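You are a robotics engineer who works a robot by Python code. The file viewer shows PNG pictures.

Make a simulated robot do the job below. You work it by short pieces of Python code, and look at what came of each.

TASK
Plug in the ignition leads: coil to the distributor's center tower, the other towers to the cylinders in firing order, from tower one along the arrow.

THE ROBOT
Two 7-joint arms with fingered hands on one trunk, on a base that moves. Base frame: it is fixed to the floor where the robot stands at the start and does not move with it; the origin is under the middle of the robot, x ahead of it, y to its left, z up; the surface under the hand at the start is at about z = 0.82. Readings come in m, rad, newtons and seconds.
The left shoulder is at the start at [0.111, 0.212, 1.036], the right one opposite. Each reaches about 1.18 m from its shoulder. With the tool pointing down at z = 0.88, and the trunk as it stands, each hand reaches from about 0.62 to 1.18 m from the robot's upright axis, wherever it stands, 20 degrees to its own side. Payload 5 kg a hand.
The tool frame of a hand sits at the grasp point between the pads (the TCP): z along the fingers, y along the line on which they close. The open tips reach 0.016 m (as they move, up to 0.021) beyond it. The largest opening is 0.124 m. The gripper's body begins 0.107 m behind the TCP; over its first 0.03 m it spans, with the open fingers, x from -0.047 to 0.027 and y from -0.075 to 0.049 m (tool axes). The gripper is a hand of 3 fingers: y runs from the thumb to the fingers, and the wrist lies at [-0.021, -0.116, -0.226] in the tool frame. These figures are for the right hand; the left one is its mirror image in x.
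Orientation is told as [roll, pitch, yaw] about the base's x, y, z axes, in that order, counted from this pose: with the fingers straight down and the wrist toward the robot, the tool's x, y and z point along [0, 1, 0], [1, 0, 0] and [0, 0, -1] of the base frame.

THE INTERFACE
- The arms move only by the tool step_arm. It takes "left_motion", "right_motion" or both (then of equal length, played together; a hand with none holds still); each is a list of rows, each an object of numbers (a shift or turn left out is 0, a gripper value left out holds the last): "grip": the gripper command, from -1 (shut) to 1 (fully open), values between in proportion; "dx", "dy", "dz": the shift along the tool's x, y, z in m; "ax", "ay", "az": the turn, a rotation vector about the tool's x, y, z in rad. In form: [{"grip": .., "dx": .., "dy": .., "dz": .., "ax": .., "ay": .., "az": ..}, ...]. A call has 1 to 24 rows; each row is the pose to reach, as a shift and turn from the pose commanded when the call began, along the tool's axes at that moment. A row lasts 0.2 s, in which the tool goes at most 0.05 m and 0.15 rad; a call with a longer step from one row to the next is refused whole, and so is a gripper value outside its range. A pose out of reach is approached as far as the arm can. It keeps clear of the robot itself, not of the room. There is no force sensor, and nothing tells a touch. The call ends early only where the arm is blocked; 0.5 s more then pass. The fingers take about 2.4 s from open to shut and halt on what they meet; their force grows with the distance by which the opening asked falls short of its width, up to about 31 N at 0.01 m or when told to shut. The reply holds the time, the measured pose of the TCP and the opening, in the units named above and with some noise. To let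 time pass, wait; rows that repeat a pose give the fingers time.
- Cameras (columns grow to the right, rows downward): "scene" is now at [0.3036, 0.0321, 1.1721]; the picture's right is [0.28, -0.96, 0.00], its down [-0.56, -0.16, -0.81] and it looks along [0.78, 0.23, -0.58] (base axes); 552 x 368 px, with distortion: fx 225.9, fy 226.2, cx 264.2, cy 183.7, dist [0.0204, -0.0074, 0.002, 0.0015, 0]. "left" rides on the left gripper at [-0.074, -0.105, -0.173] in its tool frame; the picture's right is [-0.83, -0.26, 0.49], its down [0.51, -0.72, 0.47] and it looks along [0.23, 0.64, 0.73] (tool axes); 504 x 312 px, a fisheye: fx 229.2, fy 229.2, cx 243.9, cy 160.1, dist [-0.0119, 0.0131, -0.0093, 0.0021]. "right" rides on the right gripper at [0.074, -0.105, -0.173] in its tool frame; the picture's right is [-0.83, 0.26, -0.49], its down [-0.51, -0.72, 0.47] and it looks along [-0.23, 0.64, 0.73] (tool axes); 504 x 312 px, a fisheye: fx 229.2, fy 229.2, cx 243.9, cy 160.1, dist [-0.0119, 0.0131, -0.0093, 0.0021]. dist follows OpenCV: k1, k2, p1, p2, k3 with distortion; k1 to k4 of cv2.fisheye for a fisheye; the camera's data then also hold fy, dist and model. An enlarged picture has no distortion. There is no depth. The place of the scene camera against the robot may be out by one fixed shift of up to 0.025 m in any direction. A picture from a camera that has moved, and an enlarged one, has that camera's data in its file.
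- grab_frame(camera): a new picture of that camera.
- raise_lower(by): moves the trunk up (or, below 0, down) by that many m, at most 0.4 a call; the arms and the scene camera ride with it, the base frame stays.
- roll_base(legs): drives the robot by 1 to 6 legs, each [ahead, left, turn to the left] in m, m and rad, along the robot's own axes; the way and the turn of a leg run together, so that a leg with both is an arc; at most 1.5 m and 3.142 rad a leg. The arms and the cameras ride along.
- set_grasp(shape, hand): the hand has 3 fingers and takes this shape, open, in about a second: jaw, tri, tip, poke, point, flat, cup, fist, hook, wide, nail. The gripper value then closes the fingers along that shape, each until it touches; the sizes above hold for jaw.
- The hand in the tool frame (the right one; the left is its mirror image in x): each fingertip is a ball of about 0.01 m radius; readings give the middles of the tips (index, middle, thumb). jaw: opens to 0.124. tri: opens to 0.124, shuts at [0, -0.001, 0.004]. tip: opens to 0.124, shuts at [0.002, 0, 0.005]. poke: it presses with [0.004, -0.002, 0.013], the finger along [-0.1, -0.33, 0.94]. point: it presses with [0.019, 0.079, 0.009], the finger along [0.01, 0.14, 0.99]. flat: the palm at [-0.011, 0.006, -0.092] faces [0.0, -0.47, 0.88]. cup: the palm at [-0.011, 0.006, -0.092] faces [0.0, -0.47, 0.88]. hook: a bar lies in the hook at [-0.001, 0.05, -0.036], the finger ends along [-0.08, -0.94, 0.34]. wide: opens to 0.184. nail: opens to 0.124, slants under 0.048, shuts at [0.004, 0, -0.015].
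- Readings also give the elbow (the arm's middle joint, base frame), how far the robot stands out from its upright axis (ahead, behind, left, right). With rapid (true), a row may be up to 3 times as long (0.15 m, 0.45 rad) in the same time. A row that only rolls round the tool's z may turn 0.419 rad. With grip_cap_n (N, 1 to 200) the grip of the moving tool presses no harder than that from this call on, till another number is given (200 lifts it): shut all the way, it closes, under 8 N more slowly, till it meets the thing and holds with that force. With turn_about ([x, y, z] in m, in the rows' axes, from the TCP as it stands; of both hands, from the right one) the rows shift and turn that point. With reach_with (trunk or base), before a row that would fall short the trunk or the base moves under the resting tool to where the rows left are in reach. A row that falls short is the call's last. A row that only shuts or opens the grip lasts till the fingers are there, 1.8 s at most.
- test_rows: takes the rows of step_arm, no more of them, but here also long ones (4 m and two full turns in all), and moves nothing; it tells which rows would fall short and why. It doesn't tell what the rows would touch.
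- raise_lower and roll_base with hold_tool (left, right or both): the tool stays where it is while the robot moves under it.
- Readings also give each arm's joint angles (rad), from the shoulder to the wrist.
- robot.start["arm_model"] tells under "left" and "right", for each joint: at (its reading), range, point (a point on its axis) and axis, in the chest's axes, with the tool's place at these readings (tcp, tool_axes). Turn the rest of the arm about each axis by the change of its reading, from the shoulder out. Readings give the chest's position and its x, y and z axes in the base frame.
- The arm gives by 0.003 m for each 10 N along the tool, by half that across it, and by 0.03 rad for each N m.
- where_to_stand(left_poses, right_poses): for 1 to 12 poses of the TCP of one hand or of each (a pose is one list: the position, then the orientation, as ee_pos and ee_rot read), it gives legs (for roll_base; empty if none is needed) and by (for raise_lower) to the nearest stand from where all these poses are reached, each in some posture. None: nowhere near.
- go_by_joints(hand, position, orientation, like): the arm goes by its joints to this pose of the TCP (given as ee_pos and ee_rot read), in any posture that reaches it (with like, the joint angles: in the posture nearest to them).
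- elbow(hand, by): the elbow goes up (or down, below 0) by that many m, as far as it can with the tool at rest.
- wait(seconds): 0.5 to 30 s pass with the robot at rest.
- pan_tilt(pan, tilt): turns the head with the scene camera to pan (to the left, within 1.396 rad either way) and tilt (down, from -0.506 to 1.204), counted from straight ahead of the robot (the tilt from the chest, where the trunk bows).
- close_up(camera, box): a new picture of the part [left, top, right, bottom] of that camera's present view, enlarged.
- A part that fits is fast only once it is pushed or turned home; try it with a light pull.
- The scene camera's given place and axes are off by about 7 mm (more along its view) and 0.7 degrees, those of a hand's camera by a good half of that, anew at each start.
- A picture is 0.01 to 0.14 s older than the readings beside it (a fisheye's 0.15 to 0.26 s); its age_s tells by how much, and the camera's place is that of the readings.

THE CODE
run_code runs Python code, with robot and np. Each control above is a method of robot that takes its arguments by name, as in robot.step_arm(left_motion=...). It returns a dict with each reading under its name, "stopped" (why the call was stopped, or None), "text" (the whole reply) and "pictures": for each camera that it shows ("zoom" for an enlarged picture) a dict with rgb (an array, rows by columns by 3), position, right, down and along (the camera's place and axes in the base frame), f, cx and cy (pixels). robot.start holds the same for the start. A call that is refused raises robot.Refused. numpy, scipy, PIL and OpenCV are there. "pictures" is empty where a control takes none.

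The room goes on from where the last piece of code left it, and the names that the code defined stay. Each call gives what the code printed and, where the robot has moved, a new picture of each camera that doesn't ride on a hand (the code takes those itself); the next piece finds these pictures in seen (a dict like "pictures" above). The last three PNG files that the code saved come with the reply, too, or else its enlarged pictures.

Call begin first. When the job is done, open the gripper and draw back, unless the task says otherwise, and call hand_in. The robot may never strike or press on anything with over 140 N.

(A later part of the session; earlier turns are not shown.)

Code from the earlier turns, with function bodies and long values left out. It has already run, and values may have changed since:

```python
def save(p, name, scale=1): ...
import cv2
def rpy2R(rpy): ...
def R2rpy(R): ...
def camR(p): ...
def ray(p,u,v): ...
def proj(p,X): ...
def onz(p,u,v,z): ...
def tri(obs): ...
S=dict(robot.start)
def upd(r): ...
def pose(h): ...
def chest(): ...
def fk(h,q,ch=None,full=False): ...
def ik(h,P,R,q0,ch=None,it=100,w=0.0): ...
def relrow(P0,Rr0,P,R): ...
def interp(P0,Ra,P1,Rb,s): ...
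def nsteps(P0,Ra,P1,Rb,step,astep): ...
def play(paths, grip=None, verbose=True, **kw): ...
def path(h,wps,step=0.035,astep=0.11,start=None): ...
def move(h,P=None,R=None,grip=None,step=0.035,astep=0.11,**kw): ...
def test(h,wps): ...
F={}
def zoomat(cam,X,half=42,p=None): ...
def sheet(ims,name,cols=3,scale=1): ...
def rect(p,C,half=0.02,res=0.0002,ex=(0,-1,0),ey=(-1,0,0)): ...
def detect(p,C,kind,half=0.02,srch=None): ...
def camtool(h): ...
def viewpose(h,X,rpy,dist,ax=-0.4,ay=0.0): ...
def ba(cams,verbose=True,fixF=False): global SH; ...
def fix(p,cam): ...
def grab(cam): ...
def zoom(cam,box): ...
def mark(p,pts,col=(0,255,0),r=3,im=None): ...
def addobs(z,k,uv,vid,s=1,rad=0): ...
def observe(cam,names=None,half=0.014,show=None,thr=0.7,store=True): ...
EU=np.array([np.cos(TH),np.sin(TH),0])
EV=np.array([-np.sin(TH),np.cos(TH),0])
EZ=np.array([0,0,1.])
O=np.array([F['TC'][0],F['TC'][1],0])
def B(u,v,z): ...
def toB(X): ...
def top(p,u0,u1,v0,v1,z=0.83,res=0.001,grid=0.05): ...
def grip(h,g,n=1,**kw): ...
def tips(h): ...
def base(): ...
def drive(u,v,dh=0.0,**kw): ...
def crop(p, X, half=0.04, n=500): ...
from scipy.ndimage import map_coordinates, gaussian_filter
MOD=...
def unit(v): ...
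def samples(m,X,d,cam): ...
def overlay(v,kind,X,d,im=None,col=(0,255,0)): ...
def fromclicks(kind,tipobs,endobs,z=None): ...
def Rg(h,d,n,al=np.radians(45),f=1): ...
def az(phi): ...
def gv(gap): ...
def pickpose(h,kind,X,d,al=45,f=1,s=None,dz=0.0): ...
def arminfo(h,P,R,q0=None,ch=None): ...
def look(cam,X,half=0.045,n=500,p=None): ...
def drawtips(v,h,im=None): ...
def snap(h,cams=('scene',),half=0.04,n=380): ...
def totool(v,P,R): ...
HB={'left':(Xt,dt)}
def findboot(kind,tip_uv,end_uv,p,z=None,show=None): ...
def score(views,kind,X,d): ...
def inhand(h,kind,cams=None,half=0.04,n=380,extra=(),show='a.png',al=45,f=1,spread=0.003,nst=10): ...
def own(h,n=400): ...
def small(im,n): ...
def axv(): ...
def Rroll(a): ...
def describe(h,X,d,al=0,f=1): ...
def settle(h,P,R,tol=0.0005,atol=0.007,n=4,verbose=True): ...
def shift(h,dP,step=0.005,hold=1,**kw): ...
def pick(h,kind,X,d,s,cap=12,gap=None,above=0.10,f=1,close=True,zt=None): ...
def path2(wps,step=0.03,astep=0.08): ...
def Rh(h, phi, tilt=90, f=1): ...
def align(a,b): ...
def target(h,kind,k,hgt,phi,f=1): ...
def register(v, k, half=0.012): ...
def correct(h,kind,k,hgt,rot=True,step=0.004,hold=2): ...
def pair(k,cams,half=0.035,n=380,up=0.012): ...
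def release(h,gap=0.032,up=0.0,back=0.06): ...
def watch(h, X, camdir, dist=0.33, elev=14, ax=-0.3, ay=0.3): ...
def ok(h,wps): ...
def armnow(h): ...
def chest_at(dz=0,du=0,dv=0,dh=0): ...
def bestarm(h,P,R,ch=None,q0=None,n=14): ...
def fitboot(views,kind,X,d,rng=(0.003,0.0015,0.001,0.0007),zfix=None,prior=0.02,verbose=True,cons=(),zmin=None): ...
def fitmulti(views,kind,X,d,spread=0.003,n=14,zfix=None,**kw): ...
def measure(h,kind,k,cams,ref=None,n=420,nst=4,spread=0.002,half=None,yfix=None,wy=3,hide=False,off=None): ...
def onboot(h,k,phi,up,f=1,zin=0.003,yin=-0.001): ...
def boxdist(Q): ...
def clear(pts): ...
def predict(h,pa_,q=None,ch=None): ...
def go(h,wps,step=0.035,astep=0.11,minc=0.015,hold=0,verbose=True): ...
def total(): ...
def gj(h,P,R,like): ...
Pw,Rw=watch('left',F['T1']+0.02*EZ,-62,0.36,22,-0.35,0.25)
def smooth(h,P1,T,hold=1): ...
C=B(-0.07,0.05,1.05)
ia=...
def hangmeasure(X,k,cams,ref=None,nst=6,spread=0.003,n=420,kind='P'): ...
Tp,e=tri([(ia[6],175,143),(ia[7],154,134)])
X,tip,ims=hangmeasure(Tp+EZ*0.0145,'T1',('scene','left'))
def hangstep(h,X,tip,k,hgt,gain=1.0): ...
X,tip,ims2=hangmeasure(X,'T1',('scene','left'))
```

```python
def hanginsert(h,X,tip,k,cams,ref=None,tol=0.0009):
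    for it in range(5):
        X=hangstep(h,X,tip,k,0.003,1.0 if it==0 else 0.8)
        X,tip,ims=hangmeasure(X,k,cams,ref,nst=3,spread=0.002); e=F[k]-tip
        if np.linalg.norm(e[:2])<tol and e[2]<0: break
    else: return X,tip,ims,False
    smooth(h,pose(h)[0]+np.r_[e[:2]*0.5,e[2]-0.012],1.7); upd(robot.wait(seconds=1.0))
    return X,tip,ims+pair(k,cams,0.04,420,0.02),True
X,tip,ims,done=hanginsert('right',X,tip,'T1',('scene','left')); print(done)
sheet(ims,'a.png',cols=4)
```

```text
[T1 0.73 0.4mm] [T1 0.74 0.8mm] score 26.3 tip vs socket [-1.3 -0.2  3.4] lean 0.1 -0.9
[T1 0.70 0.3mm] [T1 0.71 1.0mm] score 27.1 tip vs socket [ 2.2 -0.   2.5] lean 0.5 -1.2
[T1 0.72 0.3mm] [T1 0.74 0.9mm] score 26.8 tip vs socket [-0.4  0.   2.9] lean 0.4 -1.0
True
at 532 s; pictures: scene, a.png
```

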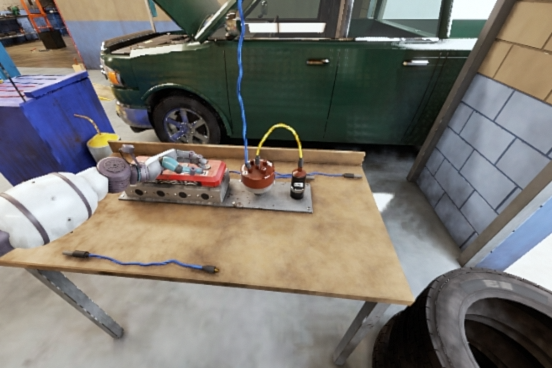

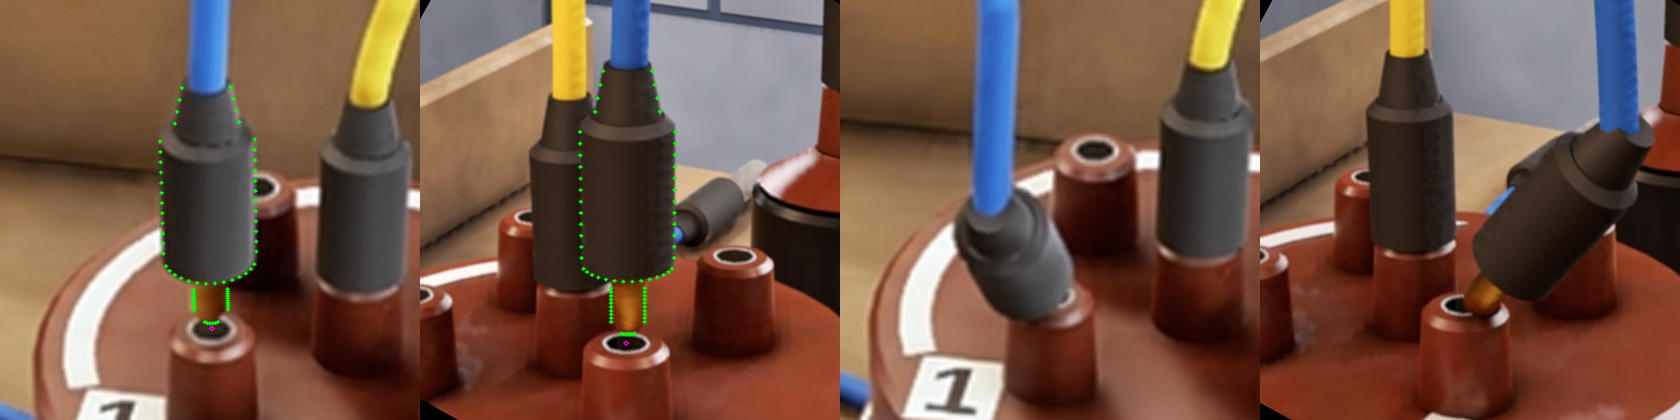

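```python
smooth('right',pose('right')[0]+0.026*EZ,1.7); upd(robot.wait(seconds=3))
X=F['T1']+EZ*(0.0145+0.014)
X,tip,ims=hangmeasure(X,'T1',('scene','left'))
def hangdown(h,X,tip,k,cams,hs=(0.009,0.005,0.002),ref=None):
    for hg in hs:
        e=F[k]+hg*EZ-tip; lat=np.linalg.norm(e[:2]); e[:2]*=(0.0 if lat<0.0004 else 0.7); e[2]=min(e[2],-0.0005)
        P0=pose(h)[0]; smooth(h,P0+e,1.6); upd(robot.wait(seconds=1.5)); dP=pose(h)[0]-P0; print('cmd',(toB(O+e)*1000).round(1),'hand',(toB(O+dP)*1000).round(1),end=' ')
        X,tip,ims=hangmeasure(X+dP,k,cams,ref,nst=3,spread=0.002)
    return X,tip,ims
X,tip,ims=hangdown('right',X,tip,'T1',('scene','left'))
e=F['T1']-tip
if np.linalg.norm(e[:2])<0.001:
    smooth('right',pose('right')[0]+(e[2]-0.003)*EZ,0.8); upd(robot.wait(seconds=0.6)); ims+=pair('T1',('scene','left'),0.04,420,0.02)
sheet(ims,'a.png',cols=4)
```

```text
[T1 0.80 0.2mm] [T1 0.79 1.0mm] score 27.9 tip vs socket [-0.9 -1.6 15. ] lean -0.0 -0.2
cmd [ 0.6  1.1 -6. ] hand [ 0.7  2.7 -6.6] [T1 0.78 0.1mm] [T1 0.78 1.0mm] score 27.4 tip vs socket [1.3 1.4 8.2] lean 0.3 -0.2
cmd [-0.9 -1.  -3.2] hand [ 1.1 -0.1 -3. ] [T1 0.75 0.1mm] [T1 0.75 0.9mm] score 26.6 tip vs socket [-0.1  1.2  4.6] lean -0.1 -0.1
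cmd [ 0.1 -0.8 -2.6] hand [-0.7 -1.4 -3.5] [T1 0.67 0.6mm] [T1 0.71 0.9mm] score 25.8 tip vs socket [-1.6 -1.1  2.1] lean -0.0 0.0
at 548 s; pictures: scene, a.png
```

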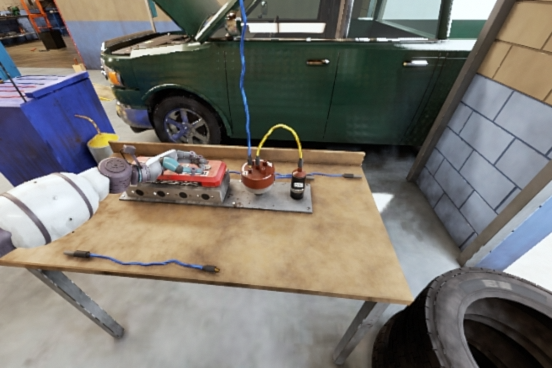

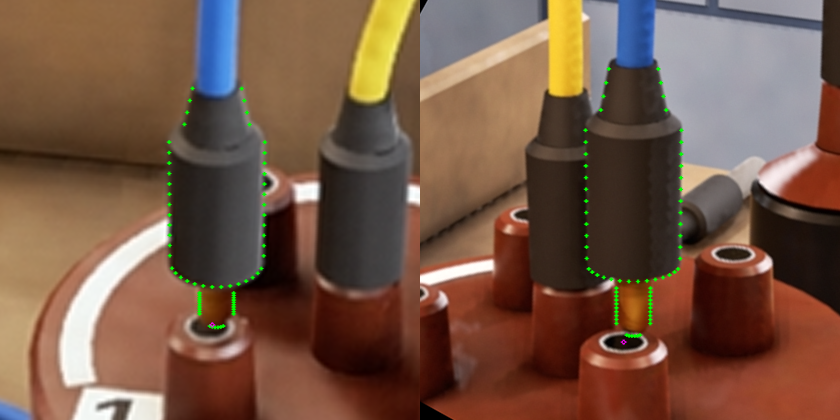

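```python
def hangdrop(h,X,tip,k,cams,ref=None,tol=0.0007,n=10,hg=0.002):
    ims=[]
    for it in range(n):
        e=F[k]-tip
        if np.linalg.norm(e[:2])<tol and -0.004<e[2]<0.0003: break
        c=np.r_[e[:2]*0.55,(e[2]+hg)*0.7]; P0=pose(h)[0]; smooth(h,P0+c,0.4); upd(robot.wait(seconds=1.8))
        X,tip,ims=hangmeasure(X+c,k,cams,ref,nst=3,spread=0.002)
    else: return X,tip,ims,False
    P0,R=pose(h); upd(robot.step_arm(**{h+'_motion':[relrow(P0,R,P0+(e[2]-0.008)*EZ,R)]*2})); upd(robot.wait(seconds=0.8))
    return X,tip,ims+pair(k,cams,0.04,420,0.02),True
X,tip,ims,done=hangdrop('right',X,tip,'T1',('scene','left')); print(done)
sheet(ims,'a.png',cols=4)
```

```text
[T1 0.69 0.4mm] [T1 0.72 0.8mm] score 27.8 tip vs socket [0.6 2.3 2.6] lean 0.3 0.4
[T1 0.66 0.3mm] [T1 0.75 0.9mm] score 27.3 tip vs socket [-0.5 -0.   1.9] lean 0.2 -0.1
True
at 556 s; pictures: scene, a.png
```

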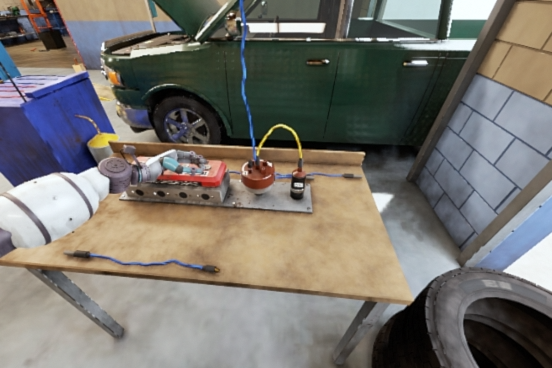

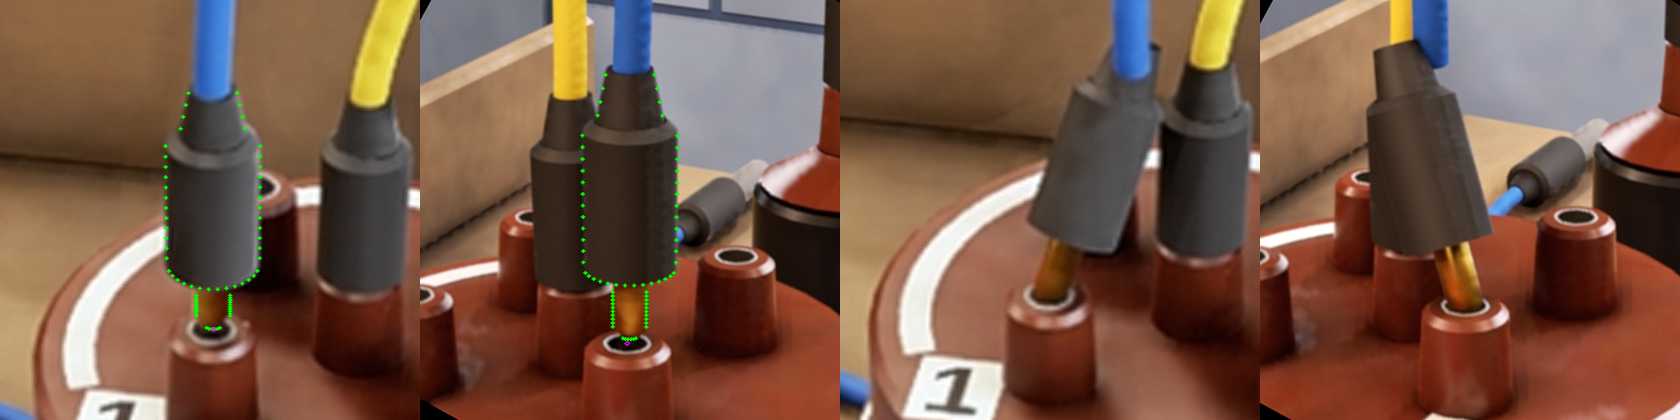

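```python
ims=[]
for dz_ in(0.004,0.002,-0.003,-0.003):
    dP=shift('right',dz_*EZ,step=0.001,hold=1); upd(robot.wait(seconds=1.0)); print((toB(O+dP)*1000).round(1)); ims+=pair('T1',('scene','left'),0.04,380,0.02)
sheet(ims[0::2]+ims[1::2],'a.png',cols=4)
```

```text
[0.7 0.3 5.7]
[-1.5 -0.4  1.7]
[ 0.4  0.6 -3. ]
[ 2.4  1.  -3. ]
at 572 s; pictures: scene, a.png
```

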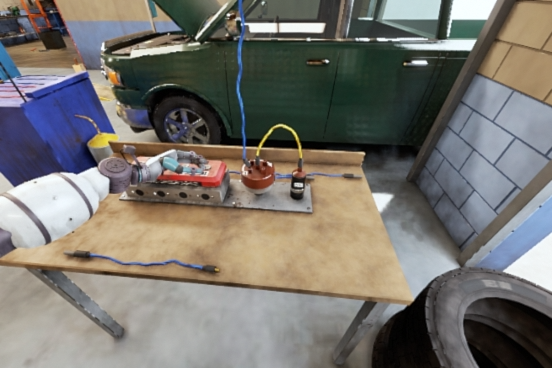

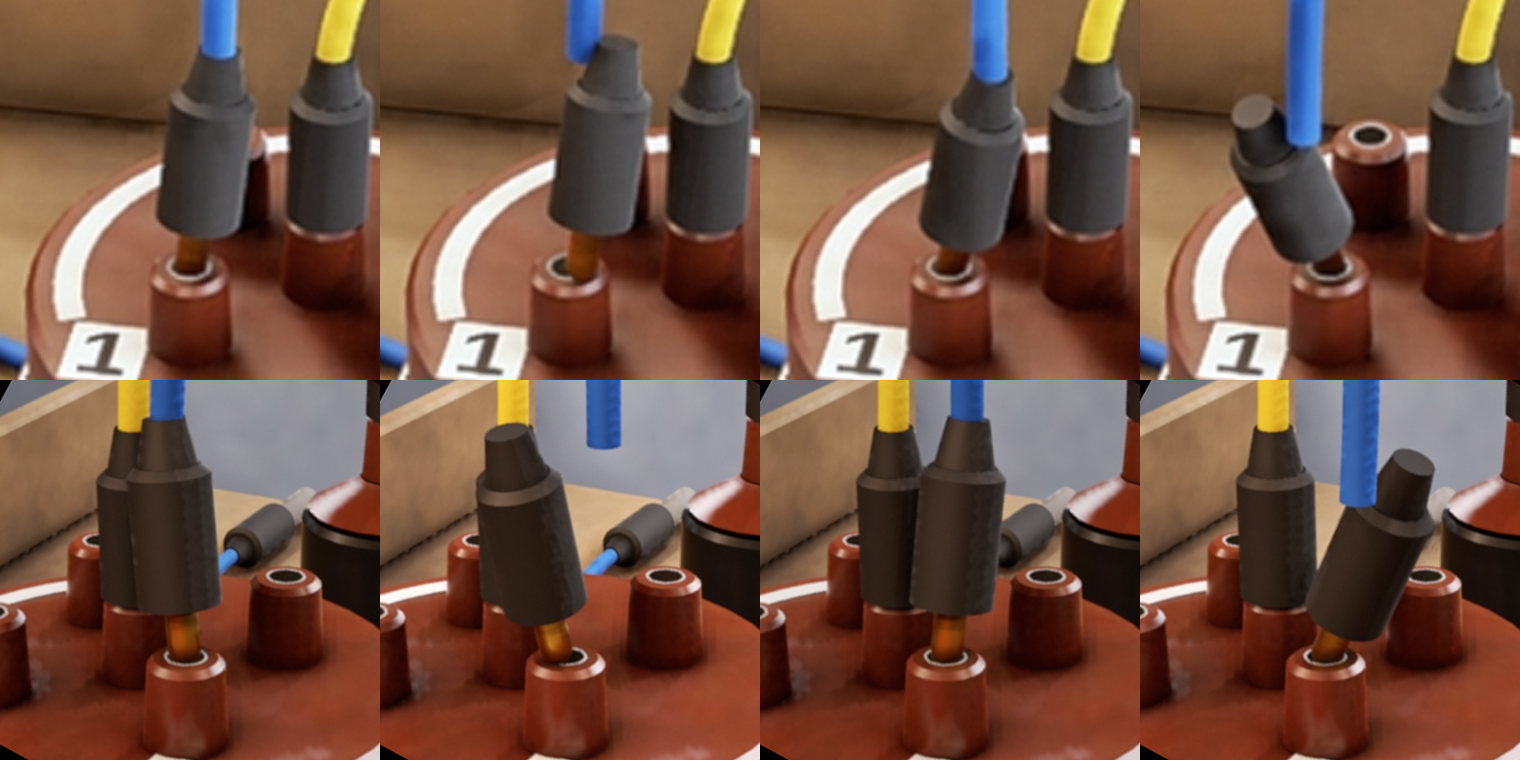

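```python
smooth('right',pose('right')[0]+0.02*EZ,1.7); upd(robot.wait(seconds=4))
X,tip,ims=hangmeasure(F['T1']+EZ*(0.0145+0.012),'T1',('scene','left'))
def takehang(h,X,phi,al=20,s=0.019,cap=11,back=0.06,via=(),f=1,gap=0.036,zin=0.0042):
    R=Rg(h,-EZ,az(phi),np.radians(al),f); P=X+EZ*s-R@np.array([0,-0.0015,zin])
    grip(h,gv(gap))
    go(h,list(via)+[(P-az(phi)*back+0.015*EZ,R)],step=0.025)
    go(h,[(P,R)],step=0.012,hold=2); settle(h,P,R,tol=0.001,n=2)
    grip(h,-1,3,grip_cap_n=cap); upd(robot.wait(seconds=0.5))
    Pm,Rm=pose(h); HB[h]=(Rm.T@(X-Pm),Rm.T@(-EZ)); print(S[h+'_finger_gap'],tips(h).ravel())
takehang('left',X,-52)
tip,d,ims2=measure('left','P','T1',('scene','left'),ref=('T2',None),nst=6)
sheet(ims+ims2,'a.png',cols=4); print(S['right_finger_gap'])
```

```text
[T1 0.78 0.1mm] [T1 0.79 1.0mm] score 27.1 tip vs socket [-0.9  1.5 11.4] lean 0.8 -0.1
left at [-0.0624  0.0786  1.0406] err [ 2.4  0.3 -2.5] gap 0.0366 clear 0.170 q [ 1.98  0.9  -2.24  1.87  2.8   0.74  0.34]
left at [-0.0284  0.032   1.0289] err [-0.6  1.   0.8] gap 0.0366 clear 0.132 q [ 1.94  0.77 -2.21  1.77  2.84  0.76  0.36]
left settled [np.float64(1.4), np.float64(1.5)] err [-0.6 -0.4 -0.9] 0.006 gap 0.0366 elbow [-0.48  0.42  1.33]
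0.0125 [-0.0123  0.015   0.0052  0.0128  0.0122  0.0052 -0.0014 -0.0183  0.0025]
[T2 0.09 3.5mm] score 12.9 tip vs socket (u,v,z) mm [ 3.4 -2.8 12.3] lean u 3.8 v -2.2 deg
in hand: face x 14.7; axis y,z at index (-1.3,3.1) middle (-0.4,14.2); tilt y 1.9 z 23.8 deg; gap 12.5
0.0141
at 591 s; pictures: scene, a.png
```

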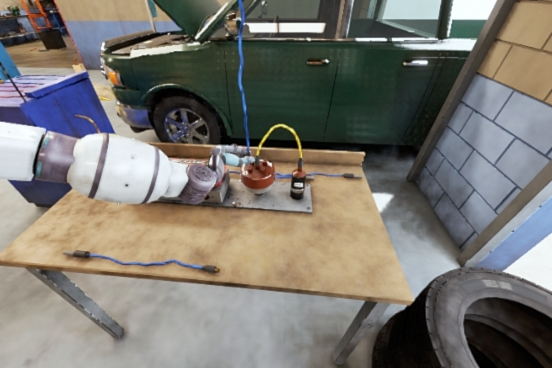

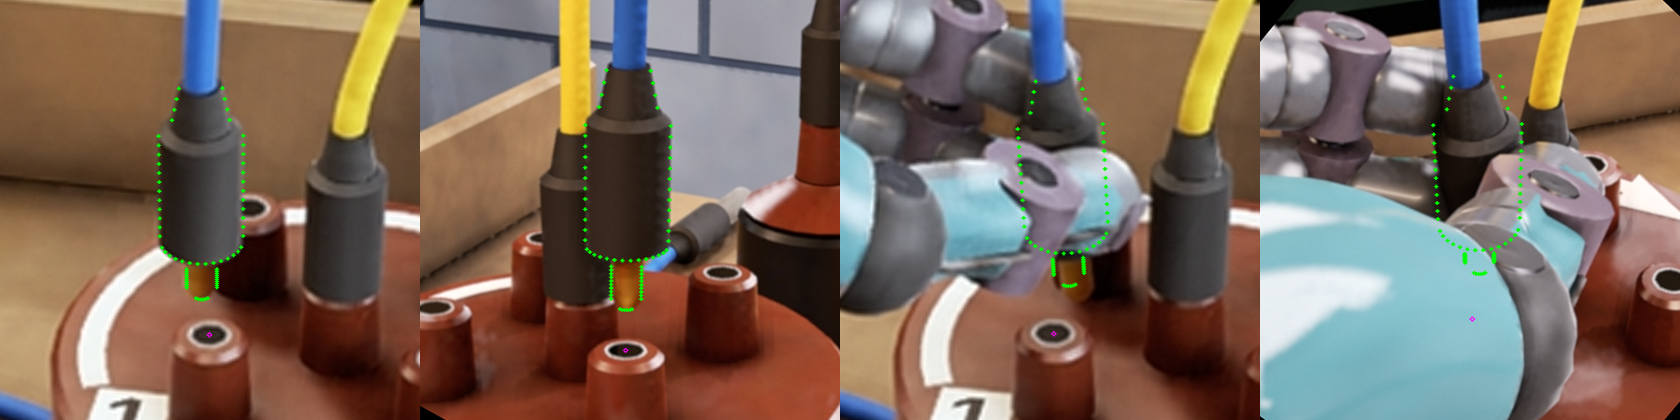

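```python
def stereo(C,hf=0.04,n=420,pans=(-0.45,0.75),tilt=0.7):
    vs=[]
    if abs(S['head pan, tilt'][0]-pans[0])>abs(S['head pan, tilt'][0]-pans[-1]): pans=pans[::-1]
    for pn in pans:
        upd(robot.pan_tilt(pan=pn,tilt=tilt)); upd(robot.wait(seconds=0.5)); vs.append(look('scene',C,hf,n))
    return vs
P,R=pose('left'); C=F['T1']+0.028*EZ
vs=stereo(C,n=500); vs.append(look('left',C,0.04,500))
G=P+R@np.array([0,-0.0015,0.005]); d0=R@np.array([np.cos(0.57),0,np.sin(0.57)])
X,d=fitmulti(vs,'P',G+d0*0.019,d0,0.003,14); HB['left']=(R.T@(X-P),R.T@d); describe('left',*HB['left'])
print(((toB(X+d*0.0145)-toB(F['T1']))*1000).round(1),np.degrees(d@EU),np.degrees(d@EV),[toB(v['position']) for v in vs])
sheet([mark(v,[F['T1']],(255,0,255),2,overlay(v,'P',X,d)) for v in vs],'a.png')
```

```text
score 19.2 in hand: face x 15.5; axis y,z at index (-0.6,2.6) middle (-3.9,13.1); tilt y -7.0 z 23.0 deg; gap 10.4
[-2.1 -5.9 11.8] -3.590409670888437 -7.102520564272933 [array([-0.7081, -0.1521,  1.4733]), array([-0.7209, -0.0385,  1.4733]), array([-0.1993,  0.0808,  1.1572])]
at 596 s; pictures: scene, a.png
```

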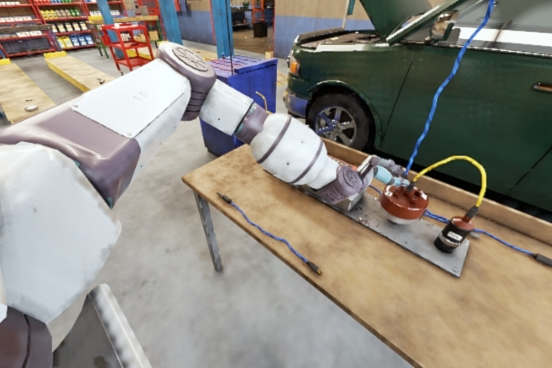

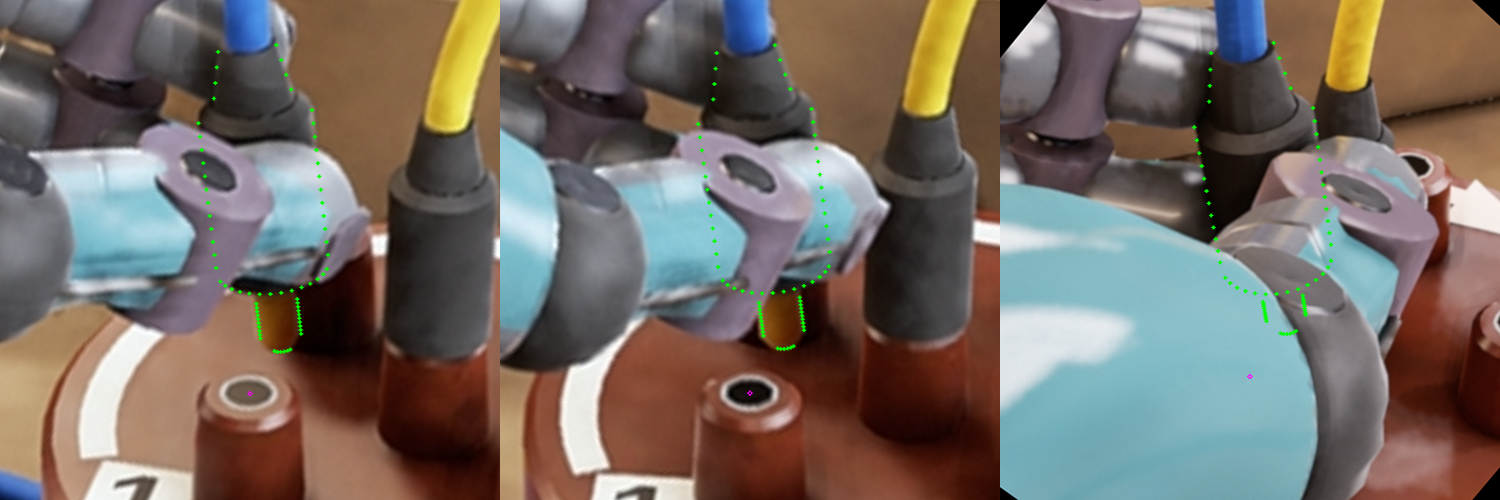

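```python
def measure2(h,kind,k,cams=('own',),nst=5,spread=0.0015,n=420,pans=(-0.45,0.75),tilt=0.7,hide=False):
    P,R=pose(h); Xt,dt=HB[h]; X=P+R@Xt; d=R@dt; m=MOD[kind]
    C=(X-d*m['c1']+F[k])/2; hf=max(0.04,np.linalg.norm(X-d*m['c1']-F[k])/2+0.012)
    vs=stereo(C,hf,n,pans,tilt)+[look(h if c=='own' else c,C,hf,n) for c in cams]
    for v in vs[len(pans):]: v['w']=0.5
    X,d=fitmulti(vs,kind,X,d,spread,nst,zmin=F[k][2]+0.001 if hide else None); HB[h]=(R.T@(X-P),R.T@d)
    tip=X+d*m['pl']; print('tip vs socket',((toB(tip)-toB(F[k]))*1000).round(1),'lean u %.1f v %.1f deg'%(np.degrees(d@EU),np.degrees(d@EV))); describe(h,*HB[h])
    return tip,d,[mark(v,[F[k]],(255,0,255),2,overlay(v,kind,X,d)) for v in vs]
shift('right',-0.010*EZ)
correct('left','P','T1',0.004); upd(robot.wait(seconds=0.5))
tip,d,ims=measure2('left','P','T1')
sheet(ims,'a.png')
```

```text
by readings: tip [ 1.1 -0.1  5.8] lean 0.2 0.0
score 15.3 tip vs socket [-3.1  0.4  6.7] lean u -7.8 v 0.0 deg
in hand: face x 15.3; axis y,z at index (1.3,3.3) middle (-5.0,11.6); tilt y -13.3 z 17.7 deg; gap 11.8
at 602 s; pictures: scene, a.png
```

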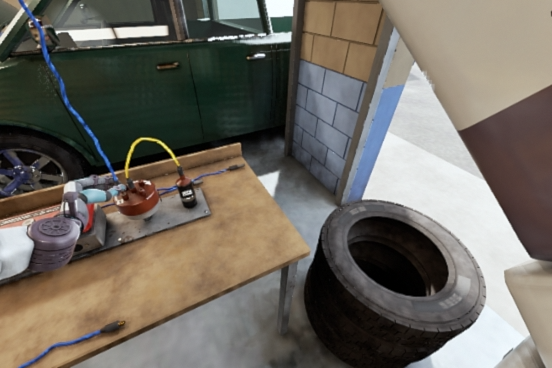

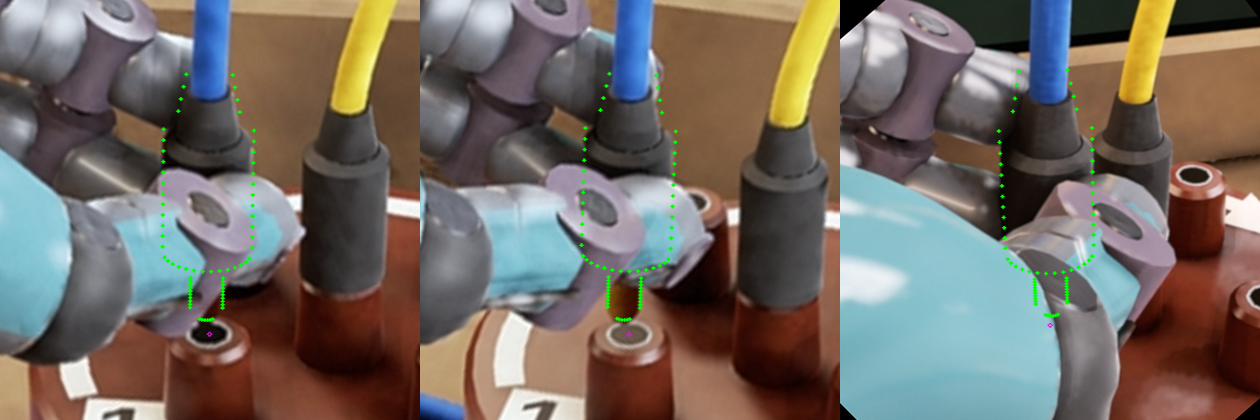

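```python
samples0=samples
def samples(m,X,d,cam):
    pts,nrm=samples0(m,X,d,cam); pts=list(pts); nrm=list(nrm)
    view=unit(X-cam); w=unit(np.cross(d,view)); t=np.cross(w,d); c=d@view; dp=unit(d-view*c)
    def arc(s,r,side,angs):
        for a in angs:
            pts.append(X+d*s+(np.sin(a)*w+side*np.cos(a)*t)*r); nrm.append(unit(np.sin(a)*w*abs(c)*(-side*np.sign(c))+np.cos(a)*dp))
    if c>0.1:
        arc(-m['c1'],0.0035,-1,np.linspace(-1,1,8)); arc(-m['L'],m['r'],-1,np.linspace(-1.1,1.1,10))
    else: arc(-m['c1'],m['cr1'],-1,np.linspace(-0.7,0.7,6))
    for sg in(1,-1):
        for f_ in(0.3,0.7):
            pts.append(X-d*(m['L']+f_*(m['c0']-m['L']))+sg*w*(m['r']-f_*0.0018)); nrm.append(unit(sg*w-dp))
    return np.array(pts),np.array(nrm)
HB['left']=(np.array([0.0155,-0.0042,0.0143]),unit([0.912,-0.122,0.391]))
tip,d,ims=measure2('left','P','T1',nst=8)
sheet(ims,'a.png')
```

```text
score 17.9 tip vs socket [0.4 1.3 4.2] lean u 0.5 v 1.6 deg
in hand: face x 17.5; axis y,z at index (-1.4,2.2) middle (-4.0,11.8); tilt y -5.8 z 22.0 deg; gap 11.0
at 606 s; pictures: scene, a.png
```

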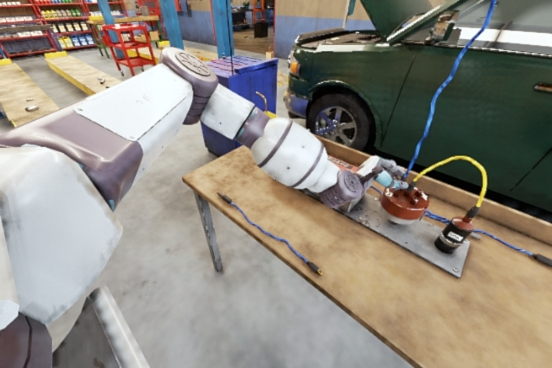

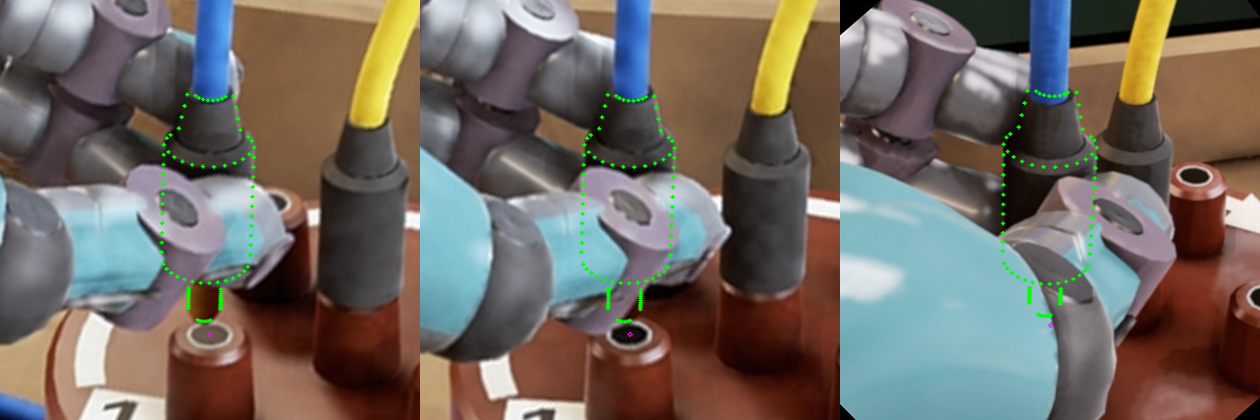

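```python
def shift2(dd,step=0.002,hold=2):
    n=max(1,int(np.ceil(max(np.linalg.norm(x) for x in dd.values())/step))); args={}; P0={}
    for h,dP in dd.items():
        P,R=pose(h); P0[h]=P; rows=[relrow(P,R,P+np.array(dP)*(k+1)/n,R) for k in range(n)]; args[h+'_motion']=rows+[rows[-1]]*hold
    upd(robot.step_arm(**args)); out={h:(toB(pose(h)[0])-toB(P0[h]))*1000 for h in dd}; print({h:x.round(1) for h,x in out.items()}); return out
upd(robot.pan_tilt(pan=-0.45,tilt=0.7))
shift2(dict(left=-0.002*EZ-0.001*EV-0.0003*EU,right=-0.002*EZ),hold=1); upd(robot.wait(seconds=0.5)); ims=pair('T1',('scene',),0.04,420,0.02)
shift2(dict(left=-0.009*EZ,right=-0.009*EZ)); upd(robot.wait(seconds=0.5)); ims+=pair('T1',('scene','left'),0.04,420,0.02)
sheet(ims,'a.png'); print(tips('left').ravel())
```

```text
{'left': array([-1.1,  0. , -2.9]), 'right': array([-1.3,  0.7, -1.3])}
{'left': array([-0.1, -0.8, -5.6]), 'right': array([ 1. , -0.7, -9.1])}
[-0.0128  0.0153  0.0053  0.0127  0.0114  0.004  -0.0022 -0.0182  0.0033]
at 612 s; pictures: scene, a.png
```

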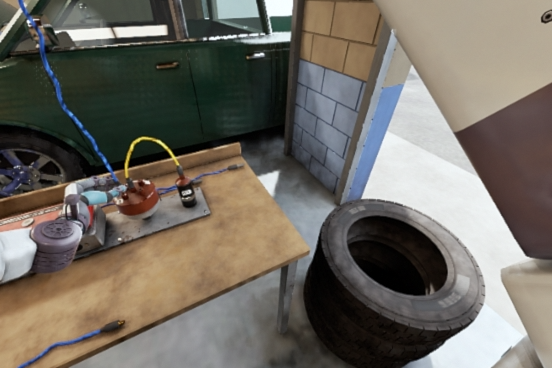

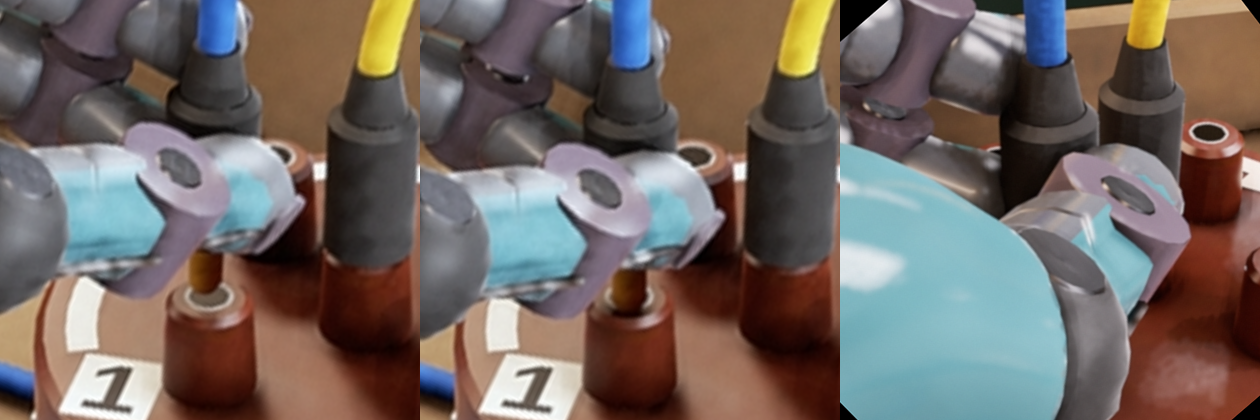

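```python
Pc=pose('left')[0].copy()
shift2(dict(left=0.0075*EZ+0.001*EU)); 
shift2(dict(left=np.r_[(Pc+0.003*EU-pose('left')[0])[:2],0])); upd(robot.wait(seconds=0.5)); ims=pair('T1',('scene',),0.04,420,0.02); print((toB(pose('left')[0])-toB(Pc))*1000)
shift2(dict(left=np.r_[(Pc+0.003*EU-pose('left')[0])[:2]*0.5,-0.009])); upd(robot.wait(seconds=0.5)); ims+=pair('T1',('scene','left'),0.04,420,0.02); print((toB(pose('left')[0])-toB(Pc))*1000)
sheet(ims,'a.png'); print(tips('left').ravel())
```

```text
{'left': array([ 1.6, -1.4,  3.6])}
{'left': array([ 0.4, -0.1, -0.3])}
[ 1.9096 -1.354   3.2   ]
{'left': array([ 1.6,  2.7, -6.8])}
[ 3.3791  1.3535 -3.6   ]
[-0.0126  0.0135  0.0051  0.0127  0.0114  0.004  -0.0009 -0.0182  0.0039]
at 617 s; pictures: scene, a.png
```

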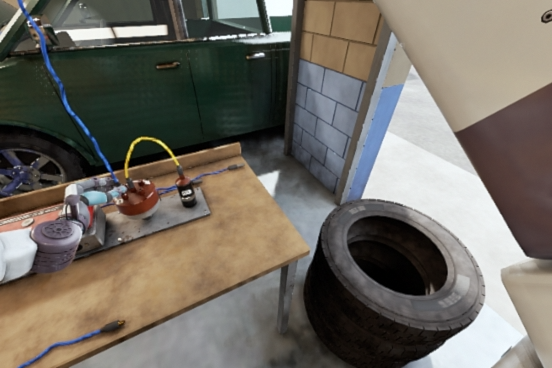

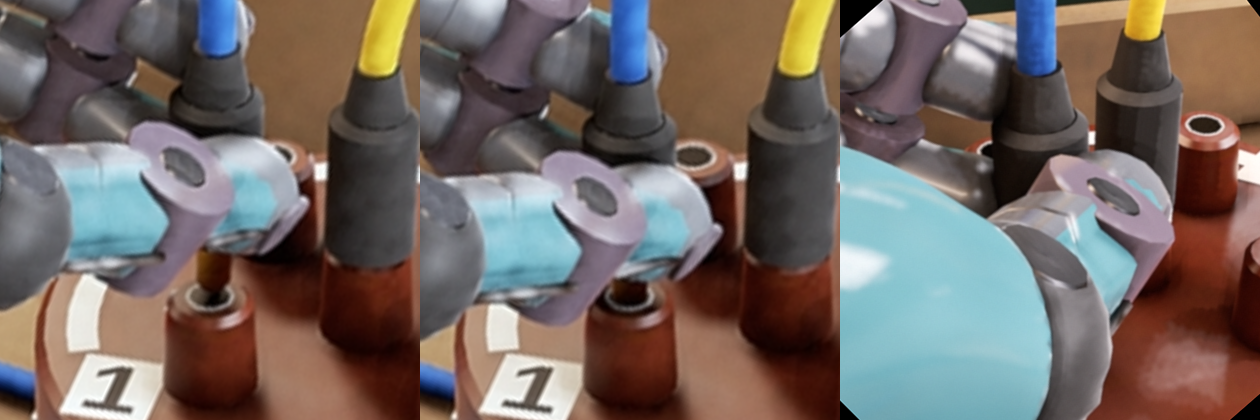

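```python
def topscore(v,kind,X,d,zmin):
    if '_lab' not in v: v['_lab']=gaussian_filter(cv2.cvtColor(v['rgb'],cv2.COLOR_RGB2LAB).astype(np.float32),(1.0,1.0,0))
    pts,nr=samples(MOD[kind],X,d,v['position']); k_=((pts-X)@d<0.0005); pts,nr=pts[k_],nr[k_]
    a=proj(v,pts+nr*0.0004); b=proj(v,pts-nr*0.0004)
    f=lambda a:np.stack([map_coordinates(v['_lab'][...,c],[a[:,1],a[:,0]],order=1,mode='nearest') for c in range(3)],1)
    return np.minimum(np.linalg.norm((f(a)-f(b))*[1,1.5,1.5],axis=1),50).mean()
def conetop(v,k,kind):
    # height of the boot above home, from where the coloured cable ends on the cone
    m=MOD[kind]; vw=F[k]-v['position']; vh=unit([vw[0],vw[1],0]); w=np.cross(vh,EZ); hs=np.arange(-0.006,m['pl']+0.012,0.0001); best=None
    for off_ in np.arange(-0.004,0.0041,0.001):
        uv=proj(v,F[k]+(m['c1']+hs)[:,None]*EZ-vh*0.0035+w*off_); px=np.stack([map_coordinates(v['rgb'][...,c].astype(float),[uv[:,1],uv[:,0]],order=1,mode='nearest') for c in range(3)],1)
        sat=(px.max(1)-px.min(1)); i=np.argmax((sat>0.5*np.percentile(sat,90))&(sat>30))
        if i>0 and (best is None or hs[i]<best): best=hs[i]
    return best
def push(h,k,kind,other=None,step=0.003,maxex=0.016,cams=('scene',),cap=15,n=12):
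    grip(h,-1,1,grip_cap_n=cap); cmd=0; z0=pose(h)[0][2]; ims=[]; P0=pose(h)[0].copy()
    for i in range(n):
        lat=np.r_[(P0-pose(h)[0])[:2]*0.3,0]; dd={h:-step*EZ+lat}
        if other: dd[other]=-step*EZ*0.7
        shift2(dd,step=0.0015); cmd+=step; upd(robot.wait(seconds=0.5)); v=pair(k,cams[:1],0.04 if kind=='P' else 0.055,380,0.02 if kind=='P' else 0.035)[0]; g=conetop(v,k,kind)
        ex=cmd-(z0-pose(h)[0][2]); print('gap %.1f excess %.1f'%((g if g is not None else 9)*1000,ex*1000)); ims.append(v)
        if (g is not None and g<0.0007) or ex>maxex: break
    return ims,ex
print(conetop(ims[1],'T1','P'),conetop(ims[1],'TC','P'))
ims,ex=push('left','T1','P',other='right')
sheet(ims[-4:],'a.png',cols=4)
```

```text
0.010900000000000043 -0.0006999999999999862
{'left': array([-1.1,  0.3, -0.9]), 'right': array([-1.2, -0.1, -3.5])}
gap 9.0 excess 2.1
{'left': array([-0.7,  1.2, -1.9]), 'right': array([ 0.3,  0.6, -2.3])}
gap 9.3 excess 3.2
{'left': array([ 0.1,  0.2, -0.5]), 'right': array([-2.1,  0.3, -1.5])}
gap 9.6 excess 5.7
{'left': array([ 1.6, -1. , -0.1]), 'right': array([ 2.6, -0.5, -3.7])}
gap 9.8 excess 8.5
{'left': array([-0.5, -0.2, -1.5]), 'right': array([-0.2,  0.8, -1.4])}
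gap 10.0 excess 9.9
{'left': array([ 0.2, -0.4, -0.5]), 'right': array([-0.8,  0.4, -3.1])}
gap 10.1 excess 12.4
{'left': array([ 0.9,  0.9, -1. ]), 'right': array([-0.5, -0.7, -2.2])}
gap 10.1 excess 14.4
{'left': array([-1.1, -0.7,  0.3]), 'right': array([-0.5,  1.2, -1.4])}
gap 10.2 excess 17.7
at 634 s; pictures: scene, a.png
```

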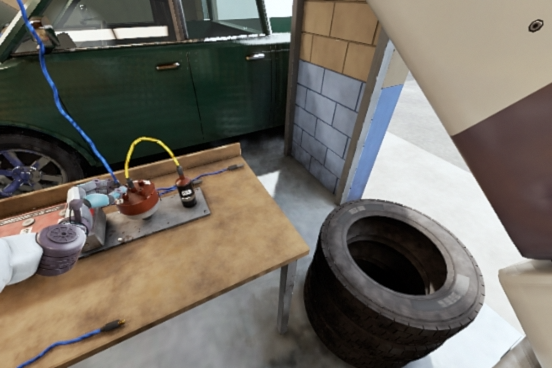

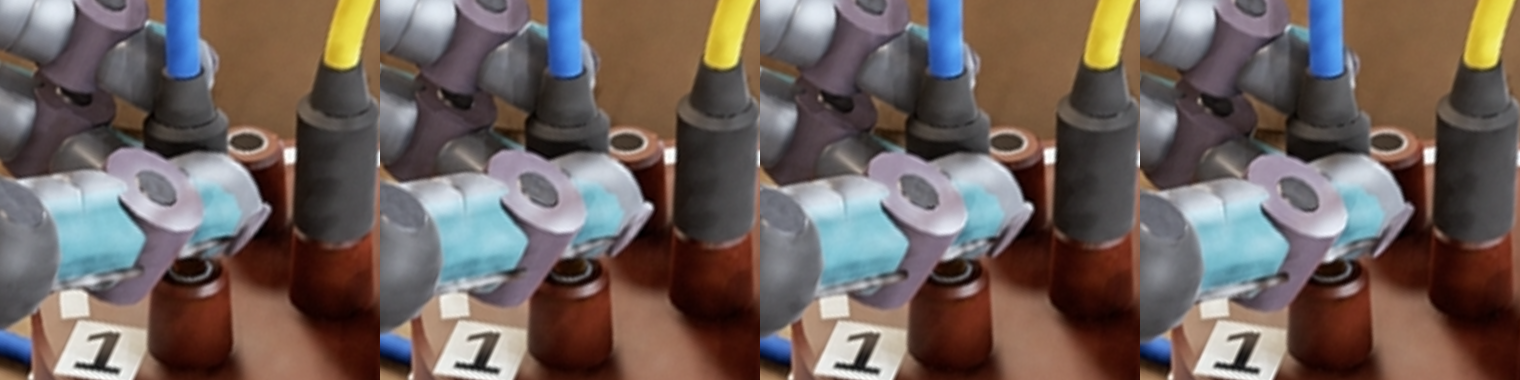

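```python
print(S['left_joint angles'],tips('left').ravel(),R2rpy(pose('left')[1]))
shift2(dict(left=0.013*EZ),step=0.004); upd(robot.wait(seconds=0.5)); ims=pair('T1',('scene','left'),0.04,420,0.02)
grip('left',gv(0.034),2); upd(robot.wait(seconds=0.8)); ims+=pair('T1',('scene','left'),0.04,420,0.02); print(conetop(ims[2],'T1','P'))
sheet(ims,'a.png',cols=4)
```

```text
[1.854, 0.754, -2.169, 1.721, 2.747, 0.834, 0.269] [-0.0138  0.0166  0.0049  0.0133  0.0103  0.0055 -0.0063 -0.0165  0.0036] [-1.185 -0.143  0.932]
{'left': array([ 1.1, -0.1,  1. ])}
0.008300000000000038
at 638 s; pictures: scene, a.png
```

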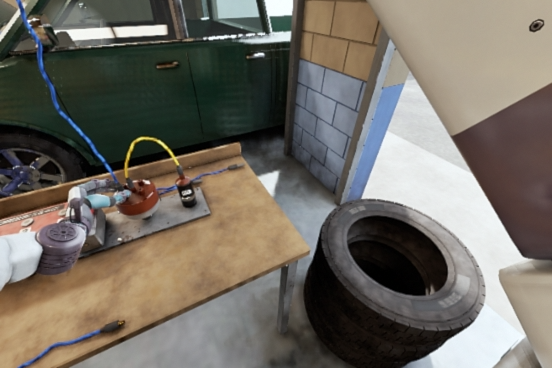

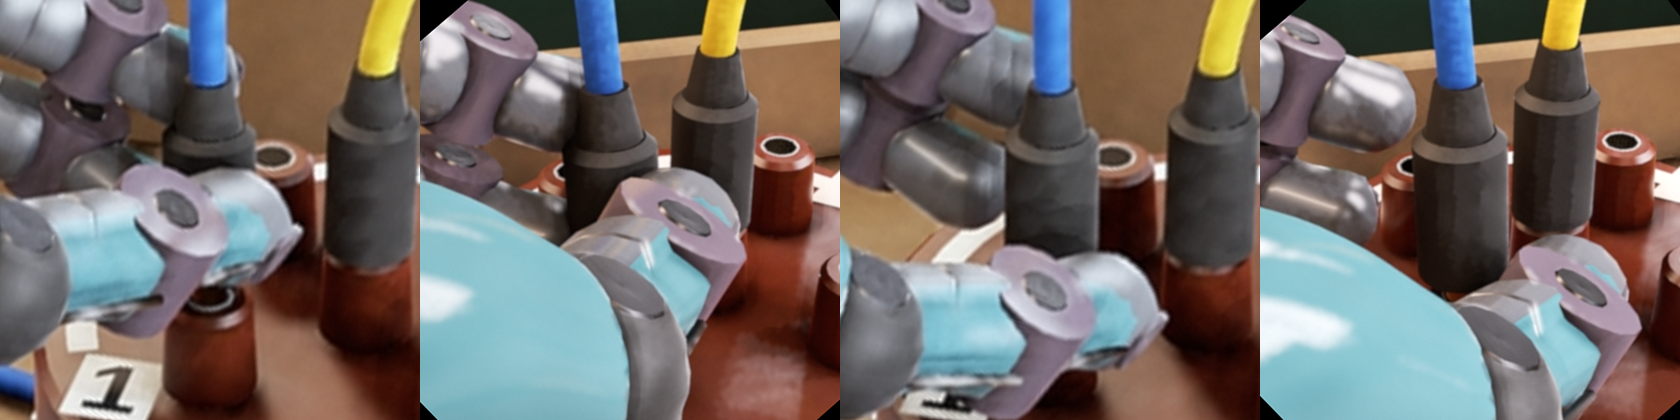

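```python
P,R=pose('left'); Pw,Rw=watch('left',F['T1']+0.02*EZ,-66,0.36,22,-0.35,0.25)
go('left',[(P-az(-52)*0.07+0.02*EZ,R),(Pw,Rw)],step=0.025); upd(robot.pan_tilt(pan=0.1,tilt=0.7)); upd(robot.wait(seconds=0.6))
def standing(k,kind,cams,g0=0.006,nst=8):
    m=MOD[kind]; vs=[look(c,F[k]+EZ*(g0+m['c1'])/2,0.04 if kind=='P' else 0.06,450) for c in cams]
    X,d=fitmulti(vs,kind,F[k]+g0*EZ,-EZ,0.0025,nst,zmin=F[k][2]+0.001)
    print('face vs socket',((toB(X)-toB(F[k]))*1000).round(1),'lean u %.1f v %.1f'%(np.degrees(d@EU),np.degrees(d@EV)))
    return X,d,[mark(v,[F[k]],(255,0,255),2,overlay(v,kind,X,d)) for v in vs]
X,d,ims=standing('T1','P',('scene','left')); sheet(ims,'a.png'); print(S['right_finger_gap'])
```

```text
left at [-0.0578  0.1981  1.0003] err [-1.2 -0.3 -1.9] gap 0.0347 clear 0.081 q [ 1.07  0.96 -0.9   1.33  2.35 -0.59  0.16]
score 24.0 face vs socket [ 1.4 -0.1  5.7] lean u -3.9 v -1.1
0.0152
at 644 s; pictures: scene, a.png
```

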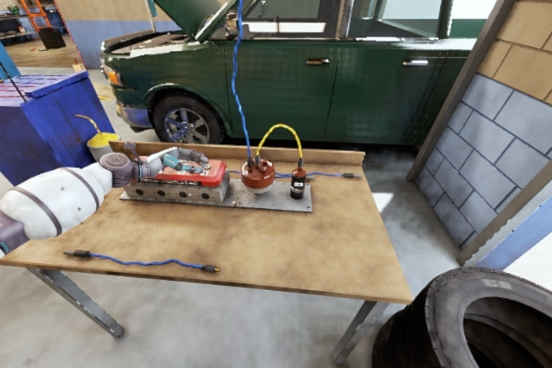

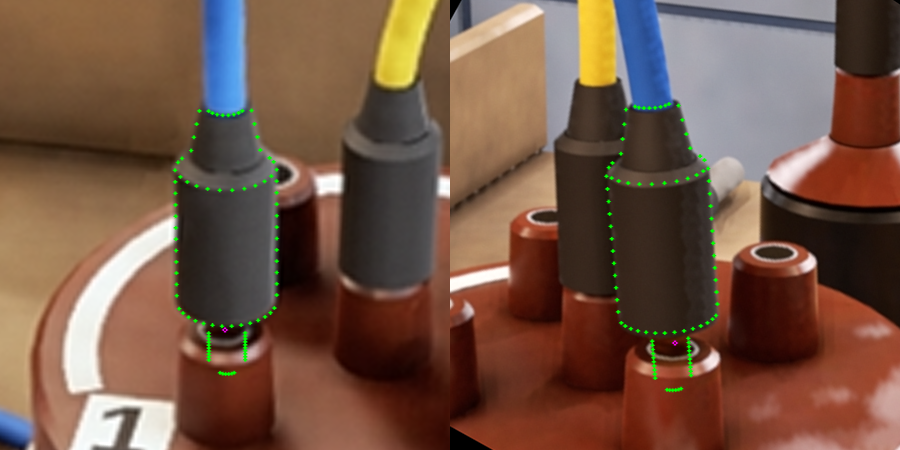

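```python
upd(robot.set_grasp(shape='tip',hand='left')); grip('left',gv(0.034))
def takestanding(h,k,g,phi,al=35,s=0.021,cap=15,back=0.06,via=(),f=1,gap=0.032,zin=0.004,yin=-0.001):
    R=Rg(h,-EZ,az(phi),np.radians(al),f); P=F[k]+EZ*(g+s)-R@np.array([0,yin,zin])
    grip(h,gv(gap))
    go(h,list(via)+[(P-az(phi)*back+0.02*EZ,R)],step=0.025)
    go(h,[(P,R)],step=0.012,hold=2); settle(h,P,R,tol=0.0009,n=3)
    grip(h,-1,3,grip_cap_n=cap); print(S[h+'_finger_gap'],tips(h).ravel(),((toB(pose(h)[0])-toB(P))*1000).round(1)); return P,R
Pn,Rn=takestanding('left','T1',0.0057,-55)
upd(robot.wait(seconds=0.5)); i0=pair('T1',('scene',),0.04,380,0.02); print(conetop(i0[0],'T1','P'))
ims,ex=push('left','T1','P',cap=18,maxex=0.013)
sheet(i0+ims[-3:]+pair('T1',('left',),0.04,380,0.02),'a.png',cols=5); print(tips('left').ravel())
```

```text
left at [-0.0619  0.0767  1.0306] err [-0.9 -1.1 -0.2] gap 0.033 clear 0.180 q [ 1.15  0.92 -1.03  1.86  0.35 -0.78  2.11]
left at [-0.0255  0.0297  1.0106] err [ 1.   1.  -0.2] gap 0.033 clear 0.132 q [ 1.16  0.78 -1.04  1.74  0.31 -0.79  2.08]
left settled [np.float64(1.5), np.float64(1.2), np.float64(0.7)] err [-0.2 -0.1 -0.7] 0.004 gap 0.033 elbow [-0.56  0.42  1.11]
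0.0165 [-0.0026  0.0158  0.0044  0.0127 -0.0047 -0.0685 -0.0006 -0.0161  0.0027] [-0.1 -0.2 -1. ]
0.007300000000000034
{'left': array([-0. ,  1.5, -0.3])}
gap 7.7 excess 2.7
{'left': array([ 1.3, -2. , -0.5])}
gap 7.0 excess 5.2
{'left': array([-1.3,  0.5, -1.4])}
gap 5.6 excess 6.8
{'left': array([-0.3,  0.4, -3.5])}
gap 1.9 excess 6.3
{'left': array([-0.3,  0.7, -0.3])}
gap 0.4 excess 9.0
[-0.0032  0.0157  0.0044  0.0129 -0.0032 -0.0714 -0.0013 -0.016   0.0028]
at 666 s; pictures: scene, a.png
```

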